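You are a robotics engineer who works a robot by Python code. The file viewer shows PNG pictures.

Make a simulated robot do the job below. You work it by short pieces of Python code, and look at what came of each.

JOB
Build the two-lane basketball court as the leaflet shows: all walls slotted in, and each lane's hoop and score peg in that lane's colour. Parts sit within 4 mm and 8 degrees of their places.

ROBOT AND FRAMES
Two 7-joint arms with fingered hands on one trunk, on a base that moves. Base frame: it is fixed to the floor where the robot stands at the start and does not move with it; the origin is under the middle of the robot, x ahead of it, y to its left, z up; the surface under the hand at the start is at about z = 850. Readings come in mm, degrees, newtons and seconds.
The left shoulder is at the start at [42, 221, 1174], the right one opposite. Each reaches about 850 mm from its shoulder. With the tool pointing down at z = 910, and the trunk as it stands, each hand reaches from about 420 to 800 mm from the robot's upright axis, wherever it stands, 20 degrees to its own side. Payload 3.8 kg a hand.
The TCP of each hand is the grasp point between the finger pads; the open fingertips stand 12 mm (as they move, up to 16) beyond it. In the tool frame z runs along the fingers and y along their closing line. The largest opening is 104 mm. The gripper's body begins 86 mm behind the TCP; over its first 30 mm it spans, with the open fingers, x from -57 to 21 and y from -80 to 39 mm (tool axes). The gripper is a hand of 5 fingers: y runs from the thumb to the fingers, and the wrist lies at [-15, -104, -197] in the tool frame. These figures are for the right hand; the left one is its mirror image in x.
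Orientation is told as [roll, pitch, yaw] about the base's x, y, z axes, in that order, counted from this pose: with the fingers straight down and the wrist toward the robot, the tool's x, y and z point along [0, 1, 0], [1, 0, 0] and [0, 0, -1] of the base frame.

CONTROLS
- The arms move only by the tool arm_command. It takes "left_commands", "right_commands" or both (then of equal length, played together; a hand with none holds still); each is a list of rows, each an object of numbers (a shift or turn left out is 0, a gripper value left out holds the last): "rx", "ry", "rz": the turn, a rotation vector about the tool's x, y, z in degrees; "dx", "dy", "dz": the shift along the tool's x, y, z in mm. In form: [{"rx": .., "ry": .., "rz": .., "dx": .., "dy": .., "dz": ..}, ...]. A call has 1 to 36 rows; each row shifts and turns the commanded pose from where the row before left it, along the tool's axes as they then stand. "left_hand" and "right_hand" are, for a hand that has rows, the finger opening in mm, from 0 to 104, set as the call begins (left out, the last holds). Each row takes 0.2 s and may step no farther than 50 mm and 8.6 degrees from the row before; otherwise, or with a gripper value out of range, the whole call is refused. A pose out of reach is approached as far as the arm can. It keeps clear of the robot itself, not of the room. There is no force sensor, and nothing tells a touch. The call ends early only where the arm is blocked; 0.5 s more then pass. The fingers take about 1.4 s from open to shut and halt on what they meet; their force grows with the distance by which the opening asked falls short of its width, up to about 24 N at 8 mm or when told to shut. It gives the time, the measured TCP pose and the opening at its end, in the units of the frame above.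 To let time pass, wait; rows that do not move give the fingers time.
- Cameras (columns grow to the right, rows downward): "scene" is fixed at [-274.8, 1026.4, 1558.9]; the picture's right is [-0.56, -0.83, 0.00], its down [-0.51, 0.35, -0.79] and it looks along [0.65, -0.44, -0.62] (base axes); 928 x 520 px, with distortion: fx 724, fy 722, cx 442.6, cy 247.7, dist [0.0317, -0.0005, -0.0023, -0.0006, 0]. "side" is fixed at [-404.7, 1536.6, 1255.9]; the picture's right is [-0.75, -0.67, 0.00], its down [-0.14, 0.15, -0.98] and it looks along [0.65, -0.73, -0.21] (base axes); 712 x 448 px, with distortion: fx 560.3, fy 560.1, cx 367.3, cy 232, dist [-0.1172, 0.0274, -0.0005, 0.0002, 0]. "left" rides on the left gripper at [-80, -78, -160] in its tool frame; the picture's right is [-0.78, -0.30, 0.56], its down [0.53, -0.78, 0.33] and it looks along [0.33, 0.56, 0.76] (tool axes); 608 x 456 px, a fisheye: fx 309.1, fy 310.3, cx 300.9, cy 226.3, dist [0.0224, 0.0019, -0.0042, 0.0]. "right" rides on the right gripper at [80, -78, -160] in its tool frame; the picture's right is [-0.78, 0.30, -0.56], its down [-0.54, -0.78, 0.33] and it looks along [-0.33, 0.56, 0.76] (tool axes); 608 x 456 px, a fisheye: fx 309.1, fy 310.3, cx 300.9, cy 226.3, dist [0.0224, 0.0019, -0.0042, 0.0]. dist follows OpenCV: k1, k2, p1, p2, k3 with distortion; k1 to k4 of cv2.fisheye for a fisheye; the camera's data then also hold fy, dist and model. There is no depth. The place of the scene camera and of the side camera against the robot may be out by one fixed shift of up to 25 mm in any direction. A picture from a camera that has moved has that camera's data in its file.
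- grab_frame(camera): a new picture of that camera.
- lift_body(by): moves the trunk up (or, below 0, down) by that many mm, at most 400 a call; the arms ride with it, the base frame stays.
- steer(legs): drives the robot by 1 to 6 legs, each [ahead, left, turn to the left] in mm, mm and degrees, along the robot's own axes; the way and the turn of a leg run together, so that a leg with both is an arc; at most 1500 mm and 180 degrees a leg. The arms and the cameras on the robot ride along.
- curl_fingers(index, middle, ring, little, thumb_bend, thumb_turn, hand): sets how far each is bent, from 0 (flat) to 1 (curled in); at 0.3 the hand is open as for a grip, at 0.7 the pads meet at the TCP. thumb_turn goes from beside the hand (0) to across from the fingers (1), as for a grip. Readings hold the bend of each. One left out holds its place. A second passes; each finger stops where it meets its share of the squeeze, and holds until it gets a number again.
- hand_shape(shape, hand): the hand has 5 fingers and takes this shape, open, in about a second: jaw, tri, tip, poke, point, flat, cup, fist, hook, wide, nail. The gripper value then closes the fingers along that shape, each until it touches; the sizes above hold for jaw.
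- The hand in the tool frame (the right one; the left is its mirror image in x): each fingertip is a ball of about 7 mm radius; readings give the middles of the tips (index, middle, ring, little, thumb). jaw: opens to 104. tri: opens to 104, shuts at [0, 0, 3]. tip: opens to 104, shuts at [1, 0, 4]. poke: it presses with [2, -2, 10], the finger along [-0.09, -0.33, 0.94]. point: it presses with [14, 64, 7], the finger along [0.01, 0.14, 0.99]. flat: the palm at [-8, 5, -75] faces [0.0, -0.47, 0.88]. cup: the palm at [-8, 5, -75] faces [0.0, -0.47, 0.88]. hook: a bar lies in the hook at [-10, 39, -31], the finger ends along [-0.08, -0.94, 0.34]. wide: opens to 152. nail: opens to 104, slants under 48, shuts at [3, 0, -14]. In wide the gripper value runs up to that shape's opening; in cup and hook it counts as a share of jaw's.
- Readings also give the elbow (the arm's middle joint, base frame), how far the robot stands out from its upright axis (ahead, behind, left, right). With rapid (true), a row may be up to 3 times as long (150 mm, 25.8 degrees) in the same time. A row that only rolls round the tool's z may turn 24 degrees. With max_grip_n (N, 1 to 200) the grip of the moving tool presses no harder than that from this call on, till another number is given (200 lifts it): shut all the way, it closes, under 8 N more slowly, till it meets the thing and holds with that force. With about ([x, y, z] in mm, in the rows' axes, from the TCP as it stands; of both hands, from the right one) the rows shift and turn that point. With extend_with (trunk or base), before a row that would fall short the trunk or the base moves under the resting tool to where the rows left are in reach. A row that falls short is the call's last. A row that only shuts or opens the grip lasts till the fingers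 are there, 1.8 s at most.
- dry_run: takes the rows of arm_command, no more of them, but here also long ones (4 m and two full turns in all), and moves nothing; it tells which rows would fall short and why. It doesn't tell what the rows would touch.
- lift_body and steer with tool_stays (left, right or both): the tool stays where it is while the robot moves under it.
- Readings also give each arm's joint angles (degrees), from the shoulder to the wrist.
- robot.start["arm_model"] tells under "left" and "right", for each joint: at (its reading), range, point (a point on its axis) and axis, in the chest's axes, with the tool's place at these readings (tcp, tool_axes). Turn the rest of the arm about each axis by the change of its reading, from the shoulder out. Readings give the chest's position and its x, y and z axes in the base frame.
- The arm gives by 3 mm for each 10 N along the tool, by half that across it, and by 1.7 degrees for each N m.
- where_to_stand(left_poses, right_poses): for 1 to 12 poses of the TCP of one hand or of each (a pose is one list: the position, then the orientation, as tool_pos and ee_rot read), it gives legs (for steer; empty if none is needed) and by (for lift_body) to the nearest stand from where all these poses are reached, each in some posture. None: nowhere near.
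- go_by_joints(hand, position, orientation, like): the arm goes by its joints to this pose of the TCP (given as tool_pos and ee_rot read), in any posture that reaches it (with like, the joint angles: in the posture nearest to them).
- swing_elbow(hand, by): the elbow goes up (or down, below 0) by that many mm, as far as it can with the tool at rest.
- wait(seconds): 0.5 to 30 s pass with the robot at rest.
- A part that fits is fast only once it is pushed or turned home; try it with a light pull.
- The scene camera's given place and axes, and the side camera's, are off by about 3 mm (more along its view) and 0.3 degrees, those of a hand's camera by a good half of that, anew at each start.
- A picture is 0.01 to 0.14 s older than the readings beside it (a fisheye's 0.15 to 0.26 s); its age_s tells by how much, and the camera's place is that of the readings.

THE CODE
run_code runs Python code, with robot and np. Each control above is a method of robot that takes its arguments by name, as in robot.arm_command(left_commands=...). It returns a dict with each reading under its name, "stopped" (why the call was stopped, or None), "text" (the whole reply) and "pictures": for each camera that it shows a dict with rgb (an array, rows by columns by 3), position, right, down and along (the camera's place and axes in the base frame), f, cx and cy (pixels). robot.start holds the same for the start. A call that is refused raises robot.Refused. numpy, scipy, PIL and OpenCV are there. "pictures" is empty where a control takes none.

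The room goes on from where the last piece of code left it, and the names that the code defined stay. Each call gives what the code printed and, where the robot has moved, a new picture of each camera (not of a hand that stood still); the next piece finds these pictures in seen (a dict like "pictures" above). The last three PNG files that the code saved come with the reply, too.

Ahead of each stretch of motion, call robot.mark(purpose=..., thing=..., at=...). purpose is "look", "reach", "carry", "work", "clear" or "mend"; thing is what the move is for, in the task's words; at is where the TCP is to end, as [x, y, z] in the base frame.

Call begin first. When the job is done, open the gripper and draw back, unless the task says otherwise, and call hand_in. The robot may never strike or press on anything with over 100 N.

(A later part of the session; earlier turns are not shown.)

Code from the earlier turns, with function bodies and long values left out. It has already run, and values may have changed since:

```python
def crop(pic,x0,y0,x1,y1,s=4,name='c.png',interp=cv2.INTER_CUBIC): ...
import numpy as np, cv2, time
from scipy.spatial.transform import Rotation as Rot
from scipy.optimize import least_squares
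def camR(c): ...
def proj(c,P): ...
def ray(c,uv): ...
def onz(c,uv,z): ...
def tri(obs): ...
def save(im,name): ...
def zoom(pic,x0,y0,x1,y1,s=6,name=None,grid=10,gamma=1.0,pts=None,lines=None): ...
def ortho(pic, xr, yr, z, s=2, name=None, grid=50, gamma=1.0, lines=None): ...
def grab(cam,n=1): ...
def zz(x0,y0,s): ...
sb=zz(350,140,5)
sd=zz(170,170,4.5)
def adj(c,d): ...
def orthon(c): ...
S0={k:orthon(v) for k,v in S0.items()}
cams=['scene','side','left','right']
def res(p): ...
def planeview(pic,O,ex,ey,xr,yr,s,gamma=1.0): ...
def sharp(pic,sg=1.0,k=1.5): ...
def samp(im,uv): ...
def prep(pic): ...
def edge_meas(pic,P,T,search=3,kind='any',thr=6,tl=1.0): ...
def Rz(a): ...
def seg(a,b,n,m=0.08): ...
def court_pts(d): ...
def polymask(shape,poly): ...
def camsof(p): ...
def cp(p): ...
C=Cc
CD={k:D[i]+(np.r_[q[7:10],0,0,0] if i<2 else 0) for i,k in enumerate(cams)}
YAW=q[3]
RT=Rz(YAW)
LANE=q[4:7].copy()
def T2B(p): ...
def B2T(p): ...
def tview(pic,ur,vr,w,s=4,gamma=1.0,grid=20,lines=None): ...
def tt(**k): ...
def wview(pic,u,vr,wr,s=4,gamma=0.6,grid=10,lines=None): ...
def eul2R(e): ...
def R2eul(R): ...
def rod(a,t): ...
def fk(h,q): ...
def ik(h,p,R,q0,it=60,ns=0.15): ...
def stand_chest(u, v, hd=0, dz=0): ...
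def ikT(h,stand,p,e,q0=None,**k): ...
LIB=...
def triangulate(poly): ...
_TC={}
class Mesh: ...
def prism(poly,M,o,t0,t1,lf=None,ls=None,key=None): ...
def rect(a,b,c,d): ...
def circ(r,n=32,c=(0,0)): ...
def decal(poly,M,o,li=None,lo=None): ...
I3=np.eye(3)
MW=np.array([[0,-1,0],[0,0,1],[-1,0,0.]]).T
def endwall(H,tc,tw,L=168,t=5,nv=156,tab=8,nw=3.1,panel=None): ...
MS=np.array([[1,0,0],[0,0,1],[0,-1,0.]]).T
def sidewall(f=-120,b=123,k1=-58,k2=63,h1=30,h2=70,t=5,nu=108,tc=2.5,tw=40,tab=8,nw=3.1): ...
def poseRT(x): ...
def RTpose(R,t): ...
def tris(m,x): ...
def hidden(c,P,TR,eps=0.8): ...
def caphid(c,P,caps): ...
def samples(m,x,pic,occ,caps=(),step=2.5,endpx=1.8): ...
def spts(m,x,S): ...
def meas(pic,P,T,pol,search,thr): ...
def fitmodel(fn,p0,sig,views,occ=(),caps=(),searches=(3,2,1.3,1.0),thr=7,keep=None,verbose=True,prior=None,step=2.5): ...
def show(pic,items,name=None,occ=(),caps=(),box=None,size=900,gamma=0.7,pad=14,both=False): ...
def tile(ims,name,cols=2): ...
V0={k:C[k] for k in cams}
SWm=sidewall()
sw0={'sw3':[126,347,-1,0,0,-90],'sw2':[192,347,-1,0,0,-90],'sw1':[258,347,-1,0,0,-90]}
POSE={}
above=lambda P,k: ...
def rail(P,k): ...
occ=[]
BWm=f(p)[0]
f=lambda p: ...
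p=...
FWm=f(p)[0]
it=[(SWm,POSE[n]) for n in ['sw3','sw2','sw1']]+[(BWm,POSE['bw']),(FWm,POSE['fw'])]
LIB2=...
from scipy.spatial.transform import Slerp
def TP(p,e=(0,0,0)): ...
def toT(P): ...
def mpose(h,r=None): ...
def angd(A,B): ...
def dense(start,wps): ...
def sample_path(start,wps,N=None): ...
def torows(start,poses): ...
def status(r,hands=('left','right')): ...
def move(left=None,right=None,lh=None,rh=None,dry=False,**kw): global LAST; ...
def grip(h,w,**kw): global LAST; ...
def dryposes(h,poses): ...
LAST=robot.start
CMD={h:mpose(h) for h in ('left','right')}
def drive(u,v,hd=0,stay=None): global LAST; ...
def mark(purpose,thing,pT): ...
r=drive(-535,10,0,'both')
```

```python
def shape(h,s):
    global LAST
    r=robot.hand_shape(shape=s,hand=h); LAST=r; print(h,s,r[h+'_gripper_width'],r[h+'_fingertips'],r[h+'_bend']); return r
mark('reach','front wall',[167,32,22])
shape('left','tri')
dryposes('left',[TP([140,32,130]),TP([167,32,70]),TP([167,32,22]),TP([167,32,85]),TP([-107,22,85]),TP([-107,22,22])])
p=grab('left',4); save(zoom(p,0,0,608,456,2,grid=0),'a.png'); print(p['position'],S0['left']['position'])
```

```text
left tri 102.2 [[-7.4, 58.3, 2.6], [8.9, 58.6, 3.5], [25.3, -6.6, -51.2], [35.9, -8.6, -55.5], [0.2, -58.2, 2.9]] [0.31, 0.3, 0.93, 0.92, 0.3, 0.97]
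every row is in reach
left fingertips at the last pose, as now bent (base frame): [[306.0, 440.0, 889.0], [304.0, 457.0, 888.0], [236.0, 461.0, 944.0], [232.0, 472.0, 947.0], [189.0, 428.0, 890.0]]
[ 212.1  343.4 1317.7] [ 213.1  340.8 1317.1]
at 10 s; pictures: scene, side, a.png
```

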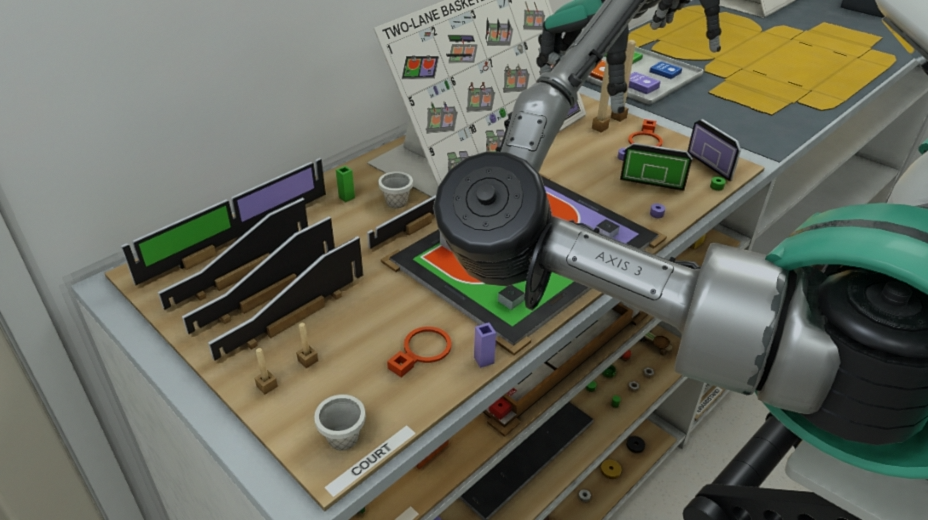

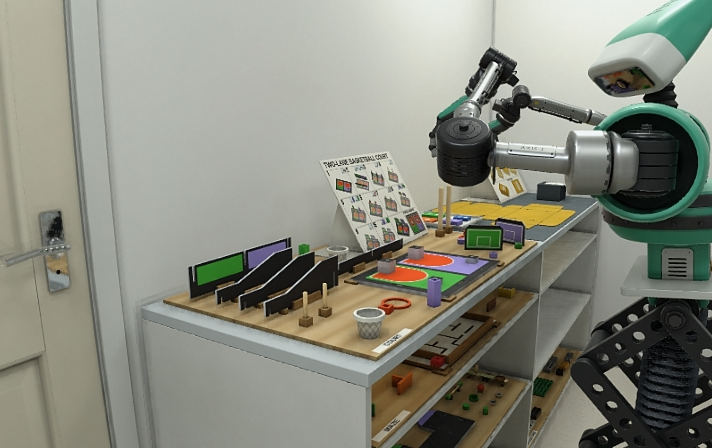

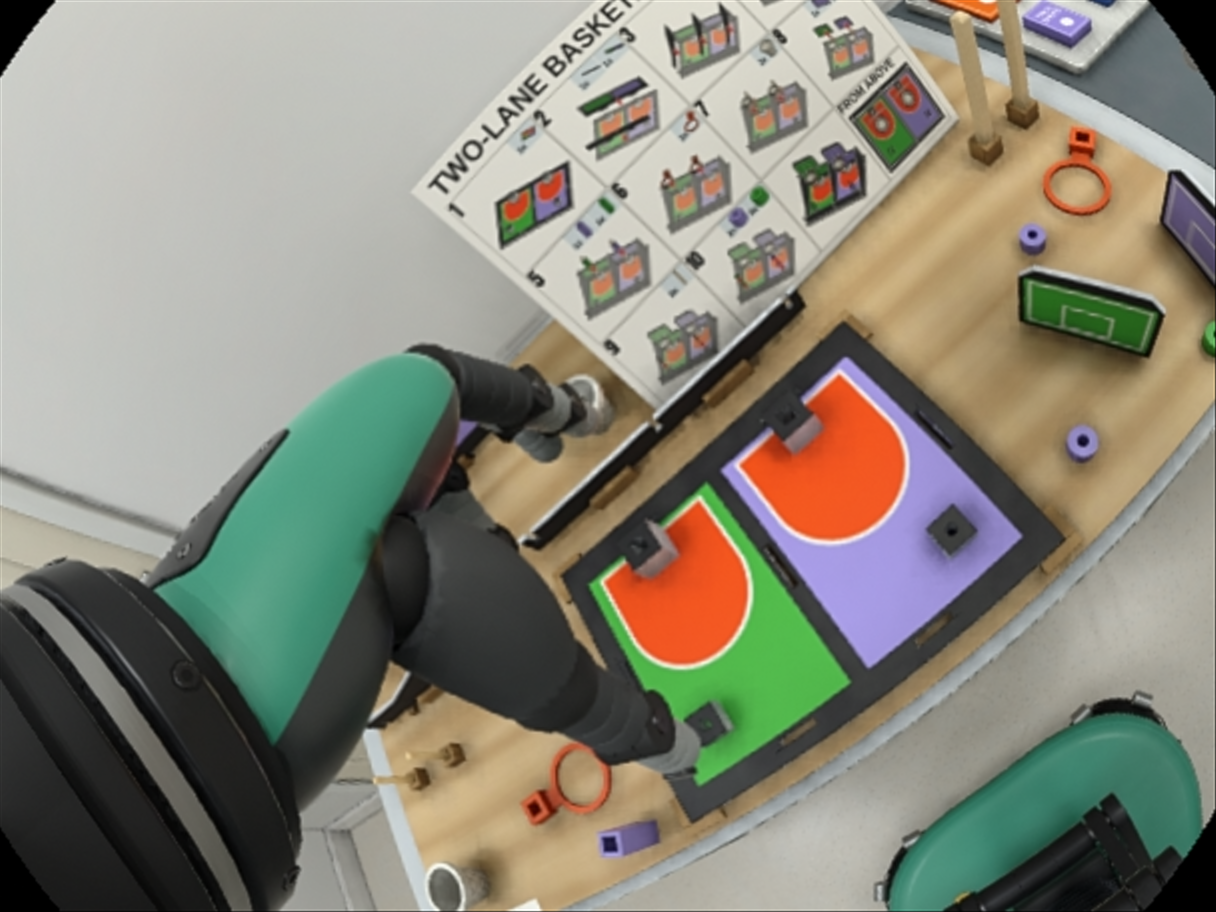

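```python
HIST=[]
def toolcorr(h):
    # mount correction in the tool frame from the start pictures
    p,R=mpose(h,robot.start); return np.r_[R.T@CD[h][:3],R.T@CD[h][3:]]
HC={h:toolcorr(h) for h in ('left','right')}
def courtsamples():
    Pm,Tm=court_pts(np.r_[LANE,0,0,0]); return Pm,Tm
def handcaps(h,r=None):
    r=r or LAST; p,R=mpose(h,r); F=np.array(r[h+'_fingertips']); sx=1 if h=='left' else -1; L=[]
    kn=[(-10*sx,22,-72),(10*sx,24,-72),(28*sx,22,-74),(46*sx,16,-80)]
    for i in range(4):
        t=F[i]; k=np.array(kn[i],float)
        if t[2]<-35: mid=k+[0,8,42]; L+=[(k,mid,13),(mid,t+[0,3,18],12),(t+[0,3,18],t,11)]
        else:
            d=t-k; n=np.linalg.norm(d); b=np.sqrt(max(0,(46)**2-(n/2)**2)); e=np.array([0,d[2],-d[1]])/n
            mid=k+d*0.5+e*b*0.9; L+=[(k,mid,14),(mid,t,11.5)]
    t=F[4]; k=np.array([0,-38,-112.]); mid=np.array([0,t[1]*0.6-19,-45]); L+=[(k,mid,21),(mid,t,13)]
    L+=[(np.array([0,15,-80.]),np.array([5*sx,-45,-140.]),24),(np.array([35*sx,10,-85.]),np.array([25*sx,-45,-140.]),24),(np.array([15*sx,-55,-150.]),np.array([15*sx,-104,-197.]),45)]
    return [(B2T(R@a+p),B2T(R@b+p),r_) for a,b,r_ in L]
def armcaps(h,r=None):
    r=r or LAST; _,_,pts,_=fk(h,r[h+'_joint angles']); cR=np.array(r['chest axes']).T; P=B2T(pts@cR.T+np.array(r['chest position']))
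    return [(P[1],P[3],55),(P[3]-[0,0,25],P[3]+[0,0,25],70),(P[3],P[4],50),(P[4],P[5],38),(P[5],P[6],50)]
def allcaps(r=None): return handcaps('left',r)+handcaps('right',r)+armcaps('left',r)+armcaps('right',r)
SOCK=Mesh()
for sg in (1,-1):
    SOCK.add(prism(rect(65,97,sg*78-16,sg*78+16),I3,[0,0,0],-1,29)); SOCK.add(prism(rect(-76.5,-50.5,sg*113-13,sg*113+13),I3,[0,0,0],-1,15))
Z6=np.zeros(6); PLACED={'sock':(SOCK,Z6)}
def occs(extra=()): return [tris(m,x) for m,x in list(PLACED.values())+list(extra)]
def look(cam,n=5,refine=True,extra=(),verbose=True):
    p=orthon(grab(cam,n if cam in('left','right') else 2))
    if cam in('scene','side'):
        p=adj(p,CD[cam]); prep(p); return p
    tp,R=mpose(cam); raw=dict(p); p=adj(p,np.r_[R@HC[cam][:3],R@HC[cam][3:]]); prep(p)
    rec=dict(cam=cam,raw={k:v for k,v in raw.items()},r={k:v for k,v in LAST.items() if k!='pictures'}); HIST.append(rec)
    if refine: p=refcam(p,extra,verbose,rec)
    return p
def lanesamples():
    hu,vi,vo=LANE; E=[]
    for sg in (1,-1):
        E+=[seg([-hu,sg*vi,0],[hu,sg*vi,0],40,0.03),seg([-hu,sg*vo,0],[hu,sg*vo,0],40,0.03),seg([-hu,sg*vi,0],[-hu,sg*vo,0],30,0.04),
            seg([hu,sg*vi,0],[hu,sg*(vi+48),0],10,0.1),seg([hu,sg*(vo-48),0],[hu,sg*vo,0],10,0.1)]
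    return np.concatenate([e[0] for e in E]),np.concatenate([e[1] for e in E])
def lanepol(pic,P,T):
    ctr=np.stack([0*P[:,0],np.sign(P[:,1])*78,0*P[:,0]],-1); d=ctr-P; d-=T*(d*T).sum(1)[:,None]; d/=np.linalg.norm(d,axis=1)[:,None]
    q=proj(pic,T2B(P)); t=proj(pic,T2B(P+T))-q; e=proj(pic,T2B(P+d))-q
    return np.sign(-t[:,1]*e[:,0]+t[:,0]*e[:,1])
def refcam(p,extra=(),verbose=True,rec=None,sp=1.0,sr=0.2):
    P,T=lanesamples(); c=B2T(p['position']); v=~hidden(c,P,np.concatenate(occs(extra)))&~caphid(c,P,handcaps('left')+handcaps('right')); P,T=P[v],T[v]
    d=np.zeros(6)
    if len(P)<8: return p
    for se in (3.5,2,1.2):
        q=adj(p,d); m,n,ok,st=meas(q,P,T,lanepol(q,P,T),se,14)
        if ok.sum()<8: return p
        def rs(d):
            a=((proj(adj(p,d),T2B(P[ok]))-m[ok])*n[ok]).sum(1)/0.3; sc=max(1,se/1.3)
            return np.r_[np.sign(a)*sc*np.sqrt(np.log1p((a/sc)**2)),d[:3]/sp,d[3:]/sr]
        s=least_squares(rs,d); d=s.x
    if rec is not None: rec['lane']=(P[ok],m[ok],n[ok])
    if verbose: print(' cam refit',np.round(d,2),ok.sum(),'of',len(P),'med px',round(float(np.median(np.abs(s.fun[:-6])))*0.3,2))
    return adj(p,d)
pl=look('left'); pr=look('right')
mark('reach','front wall',[167,32,62])
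r=move(left=[(TP([140,32,125]),42,60),(TP([167,32,62]),25)],lh=30)
print(r['left_fingertips'])
pl=look('left')
FWm=endwall(30,60,30,nv=155.3); BWm=endwall(70,80,40,nv=155.3,panel=(9.5,146.5,23,64)); SWm=sidewall(f=-119,b=123.5,k1=-56,k2=62.5,nu=106.7)
kfw=lambda P,k:(P[:,2]>10)|(((np.abs(P[:,1])>110)|(np.abs(P[:,1])<30))&(P[:,2]>-0.1))
x=fitmodel(lambda p:(FWm,p),POSE['fw'],[2,2,2,.1,2,.5],{'left':pl},occs(),allcaps(),keep=kfw)
show(pl,[(FWm,POSE['fw']),(SOCK,Z6)],'a.png',occs(),allcaps(),box=(0,0,608,456),size=1600)
```

```text
cam refit [ 0.59 -0.21 -0.77 -0.08  0.03 -0.08] 223 of 234 med px 0.05
 cam refit [ 0.09  0.06  0.05 -0.   -0.05  0.11] 53 of 253 med px 0.02
10 rows t 12.7 stopped None chest [-169.4, 354.9, 1180.2] base [-171.4, 355.1, 9.6]
  left T [168.   33.1  62.7] [ 0.1 -0.1  0.1] off cmd [1.  1.1 0.7] [ 0.1 -0.1  0.1] open 29.2 q [84, 8, -74, 51, 46, -66, 46]
[[-9.4, 22.3, 4.0], [9.3, 21.8, 3.9], [24.8, -7.2, -54.5], [37.0, -7.9, -62.0], [-1.0, -23.1, 2.6]]
 cam refit [ 0.09  0.43 -1.25  0.04 -0.04  0.02] 72 of 260 med px 0.08
 fit [167.18   9.84  -1.89  -0.14   0.18  -0.04] 
  sd [0.13 0.15 0.36 0.1  0.08 0.04] {'left': (283, 293, 0.18)}
at 13 s; pictures: scene, left, side, a.png
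```

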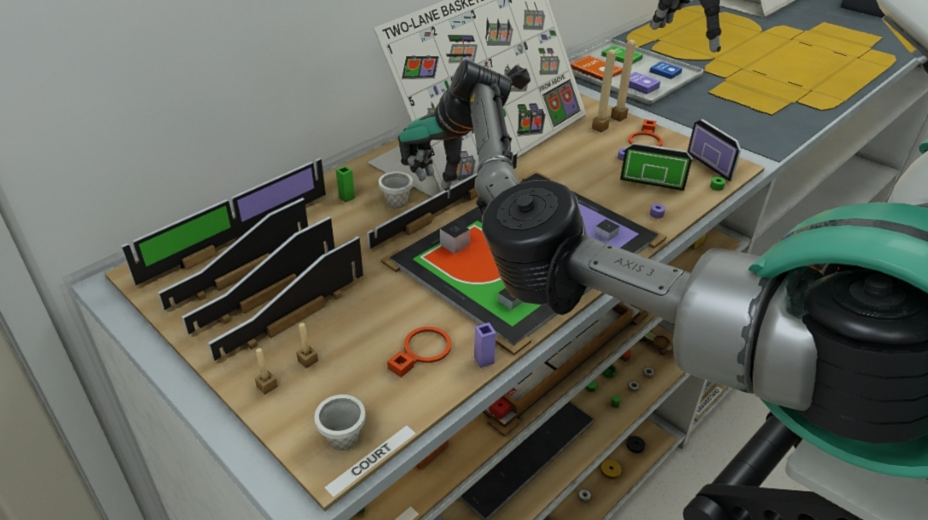

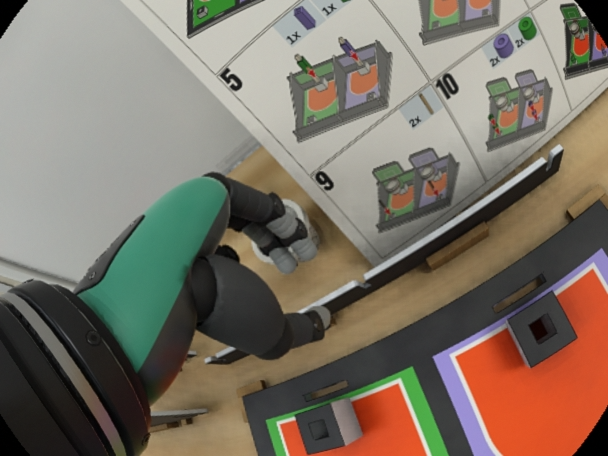

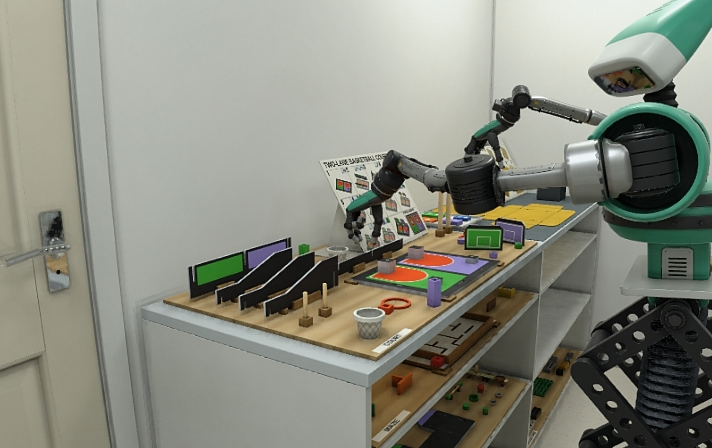

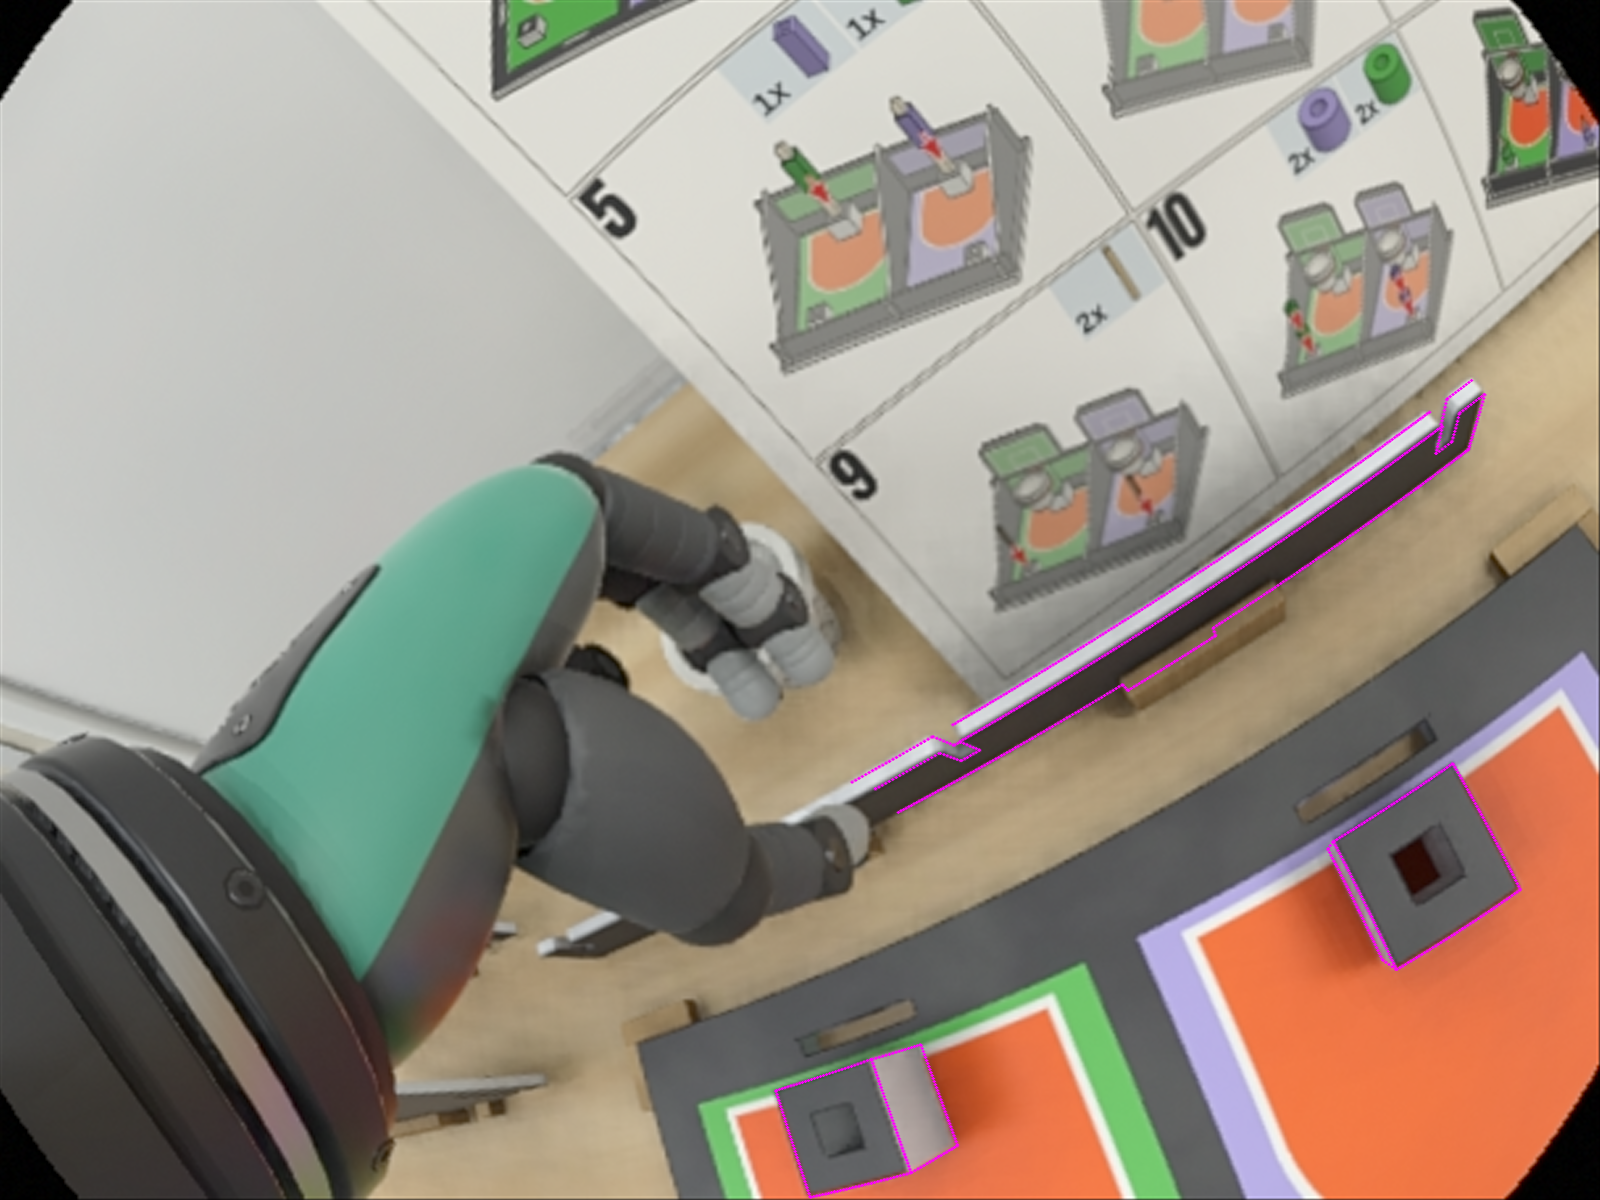

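```python
print(B2T(LAST['left_elbow']))
tile([tview(pl,(90,135),(45,115),-0.7,11,0.6,5),tview(pl,(90,135),(-115,-45),-0.7,11,0.6,5),tview(pl,(58,103),(45,115),29,11,0.6,5),tview(pl,(58,103),(-115,-45),29,11,0.6,5)],'a.png')
save(wview(pl,164.6,(-165,30),(-15,40),8,0.6,5),'b.png')
```

```text
[-200.55  241.26  252.03]
at 13 s; pictures: a.png, b.png
```

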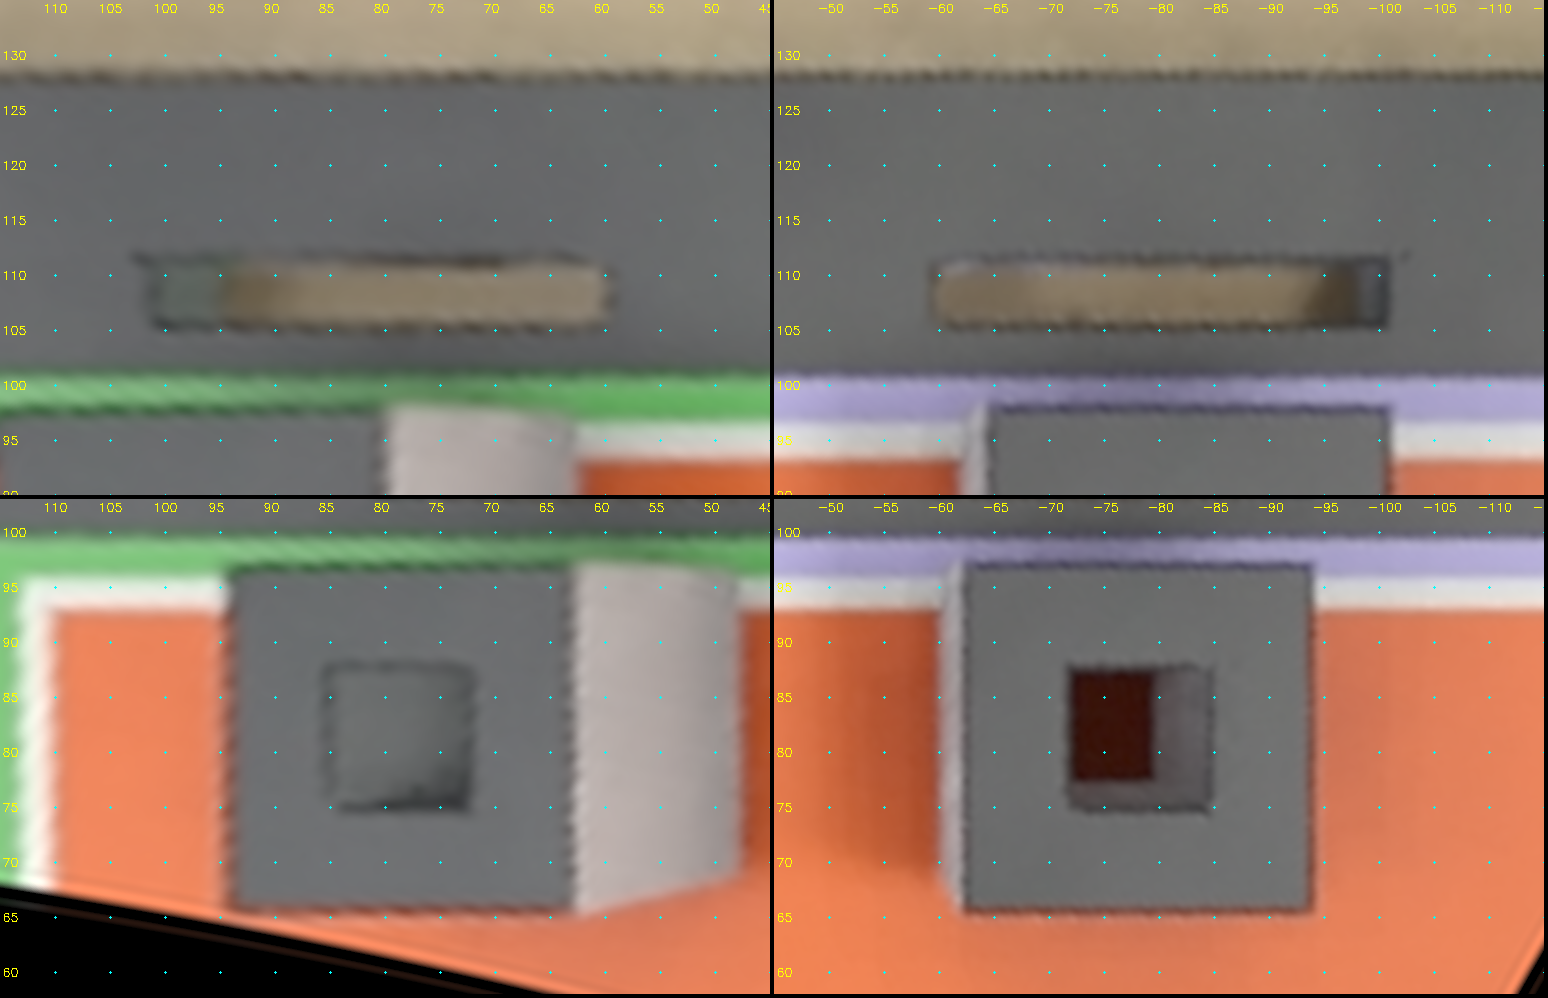

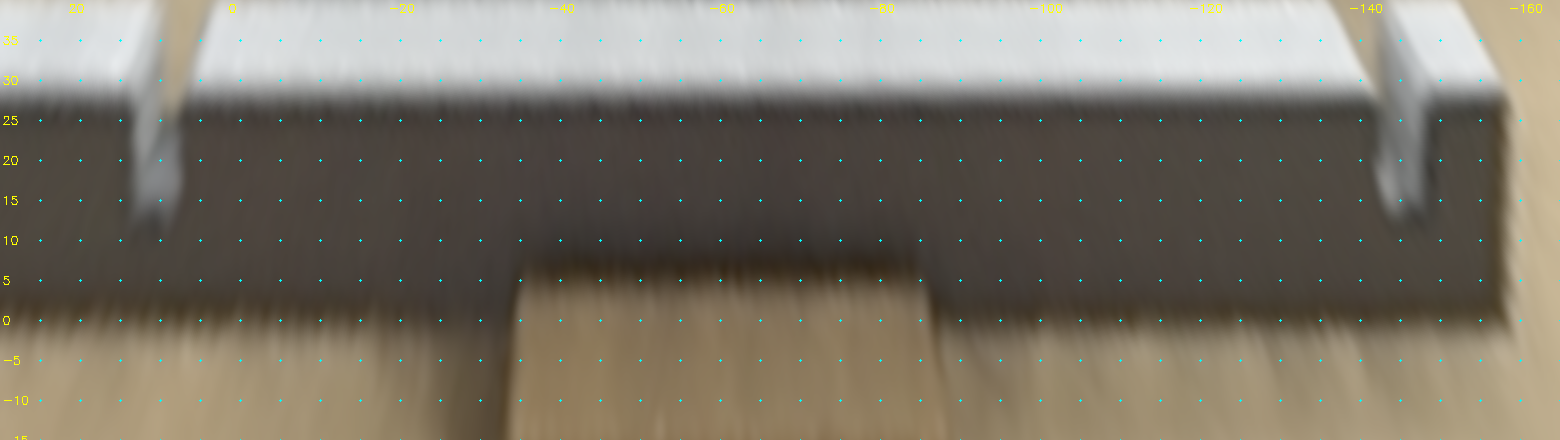

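```python
mark('reach','front wall',[167,32,21])
r=move(left=[(TP([166.3,31.5,20.5]),16)])
r=grip('left',0)
pl=look('left')
x=fitmodel(lambda p:(FWm,p),POSE['fw'],[2,2,2,.5,3,1],{'left':pl},occs(),allcaps(),keep=kfw)
show(pl,[(FWm,x),(SOCK,Z6)],'a.png',occs(),allcaps(),box=(150,60,608,456),size=1500)
```

```text
4 rows t 13.9 stopped None chest [-169.3, 354.9, 1180.2] base [-171.4, 355.1, 9.6]
  left T [167.   30.9  21.2] [ 0.1 -0.1  0. ] off cmd [ 0.7 -0.6  0.7] [ 0.1 -0.1  0. ] open 29.2 q [80, 7, -75, 49, 43, -62, 47]
t 15.4 stopped None chest [-169.3, 354.8, 1180.2] base [-171.4, 355.1, 9.6]
  left T [167.   31.1  21.3] [ 0.1 -0.1  0.1] off cmd [ 0.7 -0.4  0.8] [ 0.1 -0.1  0.1] open 1.4 q [80, 7, -75, 49, 43, -62, 47]
  tips [[-8.9, 6.2, 3.9], [9.8, 7.4, 2.4], [25.4, -6.2, -57.1], [36.0, -7.2, -63.1], [-1.3, -7.1, 3.3]] [0.7, 0.7, 0.96, 0.97, 0.69, 1.0]
 cam refit [ 0.43 -1.06  0.29  0.12 -0.03  0.03] 62 of 260 med px 0.06
 fit [166.96  10.33  -2.78  -0.22   2.82  -0.19] 
  sd [0.19 0.11 0.41 0.21 0.07 0.11] {'left': (313, 319, 0.21)}
at 15 s; pictures: scene, left, side, a.png
```

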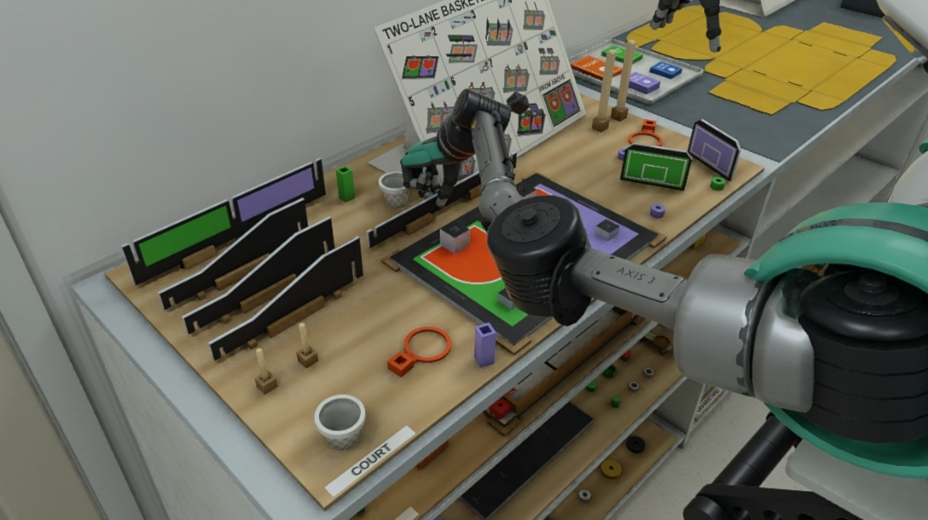

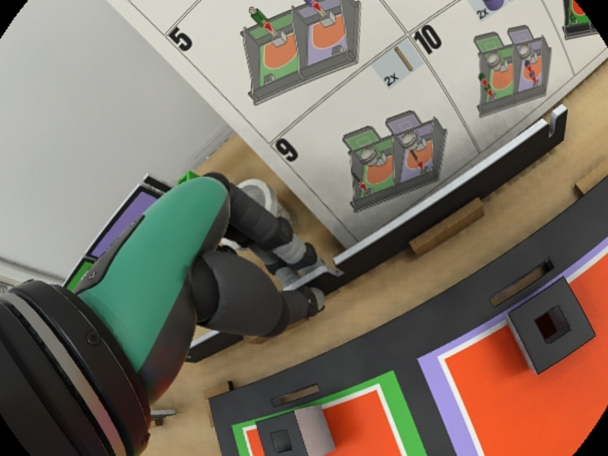

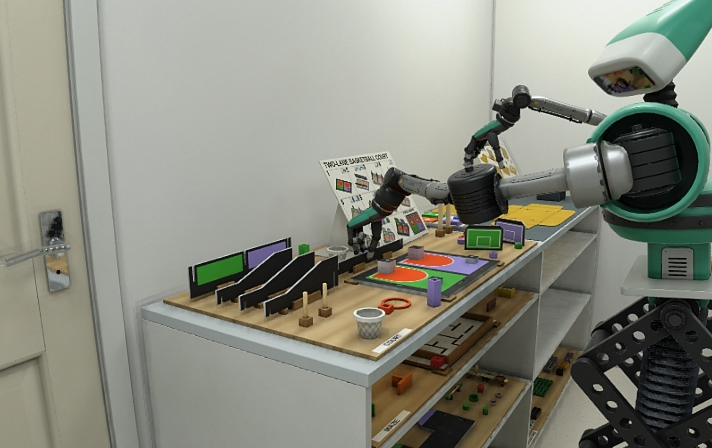

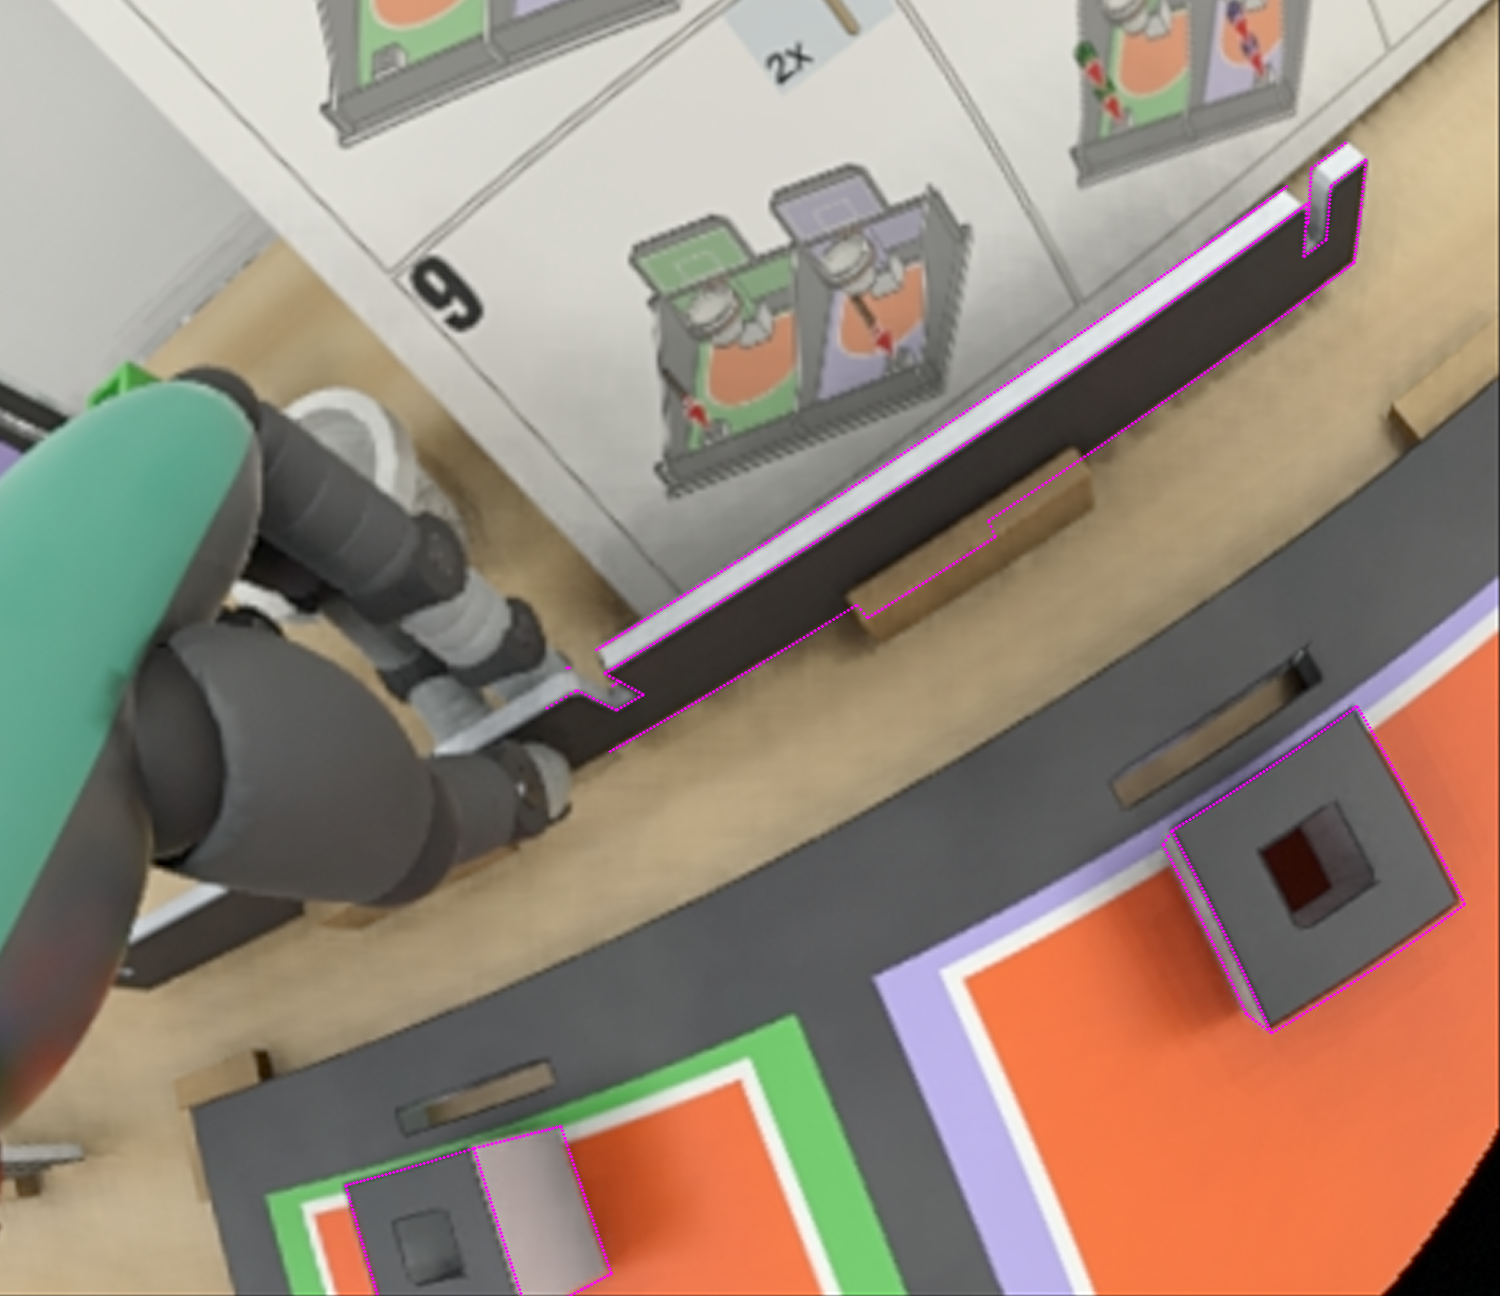

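```python
G_fw=dict(cmd=CMD['left'],meas=mpose('left'),x=x.copy())
mark('carry','front wall',[-108,21,36])
r=move(left=[(TP([166.3,31.5,42]),14,8),(TP([160,31.5,78]),25,20),(TP([-104,21.4,78]),40,22),(TP([-108.5,21.3,36]),16)])
pl=look('left'); 
x0=np.r_[B2T(mpose('left')[0])-B2T(G_fw['meas'][0])+G_fw['x'][:3],G_fw['x'][3:]]; print(x0)
x=fitmodel(lambda p:(FWm,p),x0,[2,2,2,1,3,2],{'left':pl},occs(),allcaps(),searches=(6,3,2,1.2))
show(pl,[(FWm,x),(SOCK,Z6)],'a.png',occs(),allcaps(),box=(150,60,608,456),size=1500)
```

```text
13 rows t 18.7 stopped None chest [-169.3, 354.9, 1180.2] base [-171.4, 355.1, 9.6]
  left T [-108.1   22.9   36.7] [ 0.1 -0.1  0.1] off cmd [0.4 1.6 0.7] [ 0.1 -0.1  0.1] open 2.3 q [73, 32, -82, 123, 34, -95, 85]
 cam refit [-0.15  0.16  0.33 -0.09  0.06  0.07] 136 of 183 med px 0.07
[-108.13    2.14   12.62   -0.22    2.82   -0.19]
 fit [-107.29    4.73    8.02   -0.11    4.27   -1.97] 
  sd [0.55 0.35 0.98 0.59 0.4  0.33] {'left': (220, 358, 0.06)}
at 19 s; pictures: scene, left, side, a.png
```

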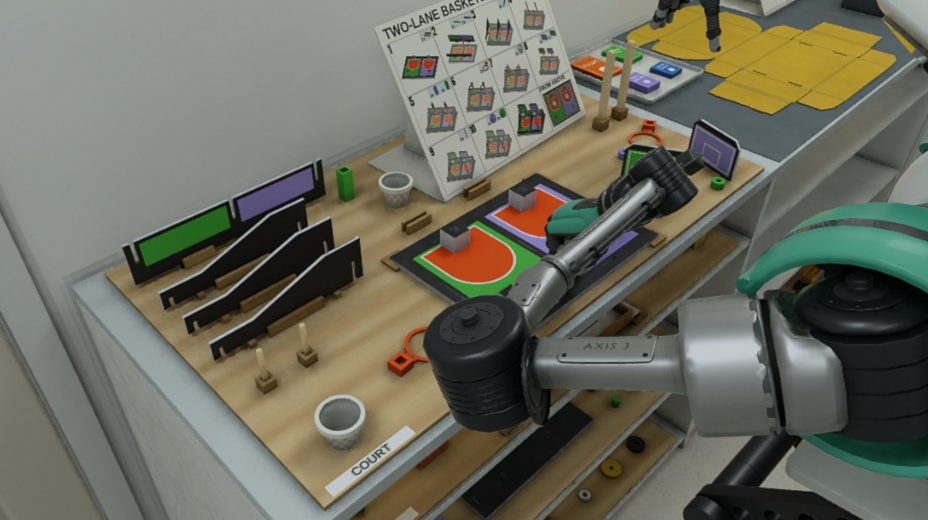

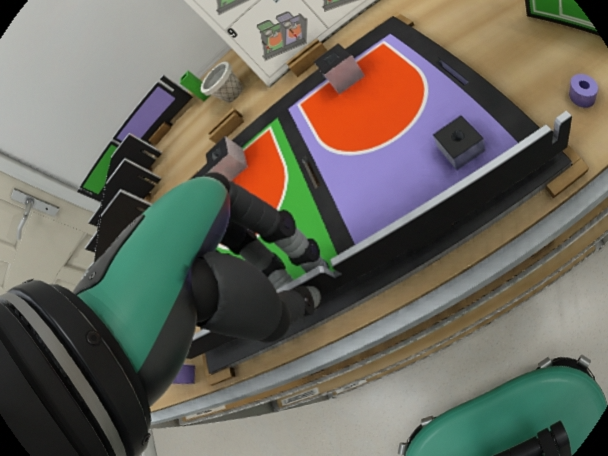

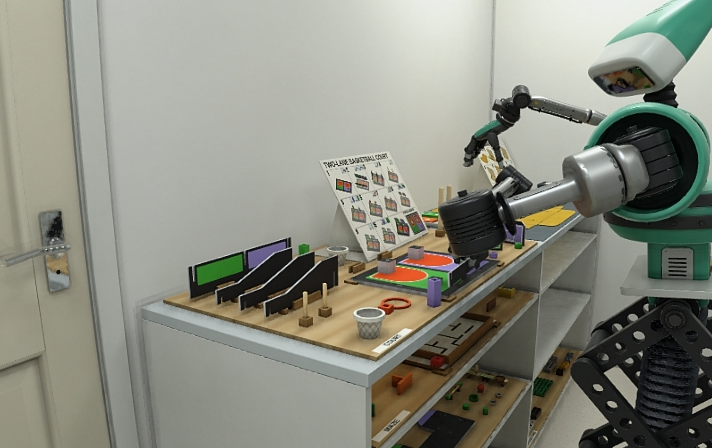

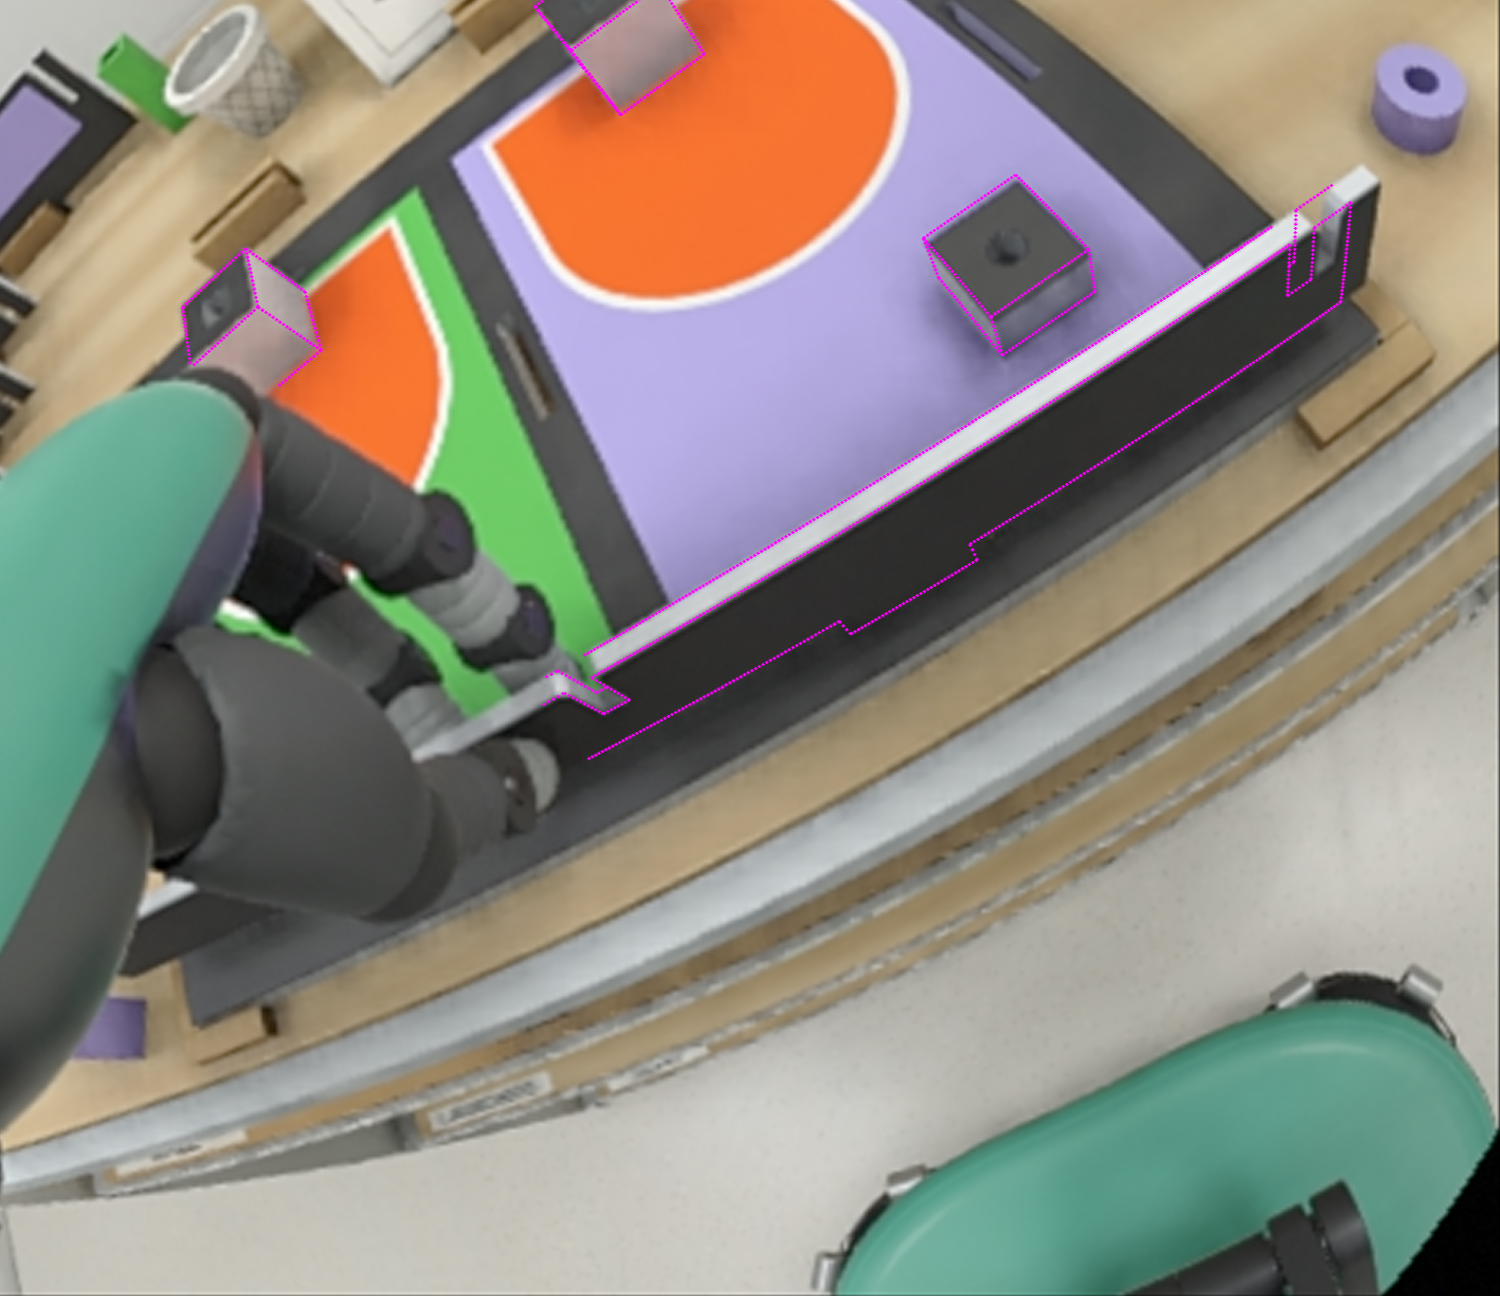

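```python
print('elbow',B2T(LAST['left_elbow']))
def handcaps(h,r=None):
    r=r or LAST; p,R=mpose(h,r); F=np.array(r[h+'_fingertips']); sx=1 if h=='left' else -1; L=[]
    kn=[(-9*sx,22,-76),(10*sx,24,-76),(28*sx,22,-76),(46*sx,16,-80)]
    for i in range(4):
        t=F[i]; k=np.array(kn[i],float)
        if t[2]<-35: mid=k+[0,8,38]; L+=[(k,mid,11),(mid,t+[0,6,16],10),(t+[0,6,16],t,9)]
        else:
            d=t-k; n=np.linalg.norm(d); b=np.sqrt(max(0,(44)**2-(n/2)**2)); e=np.array([0,d[2],-d[1]])/n
            mid=k+d*0.5+e*b*0.55; L+=[(k,mid,12),(mid,t,10)]
    t=F[4]; k=np.array([0,-28,-95.]); mid=np.array([0,t[1]*0.62-24,-48]); L+=[(k,mid,16),(mid,t,10)]
    L+=[(np.array([-2*sx,18,-84.]),np.array([3*sx,-35,-130.]),20),(np.array([35*sx,10,-88.]),np.array([25*sx,-35,-130.]),20),(np.array([15*sx,-55,-150.]),np.array([15*sx,-104,-197.]),42)]
    return [(B2T(R@a+p),B2T(R@b+p),r_) for a,b,r_ in L]
def capview(pic,caps,s=2):
    H,W=pic['rgb'].shape[:2]; U,V=np.meshgrid(np.arange(0,W,2),np.arange(0,H,2)); P=B2T(pic['position']+ray(pic,np.stack([U,V],-1)).reshape(-1,3)*3000)
    m=caphid(B2T(pic['position']),P,caps).reshape(U.shape).astype(np.uint8); c=zoom(pic,0,0,W,H,s,grid=0)
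    cs,_=cv2.findContours(m,cv2.RETR_LIST,cv2.CHAIN_APPROX_NONE); cv2.drawContours(c,[k*2*s for k in cs],-1,(255,255,0),1); return c
save(capview(pl,handcaps('left')),'b.png')
x=fitmodel(lambda p:(FWm,p),[-107.5,2,14,0,3,-2],[2,2,2,1,3,2],{'left':pl},occs(),handcaps('left'),searches=(4,3,2,1.2))
show(pl,[(FWm,x),(SOCK,Z6)],'a.png',occs(),handcaps('left'),box=(170,90,608,400),size=1700,gamma=0.45)
```

```text
elbow [-246.89  362.12  203.23]
 fit [-109.91    2.3    12.32   -1.11    5.14   -2.57] 
  sd [0.2  0.13 0.52 0.28 0.27 0.16] {'left': (289, 433, 0.15)}
at 19 s; pictures: b.png, a.png
```

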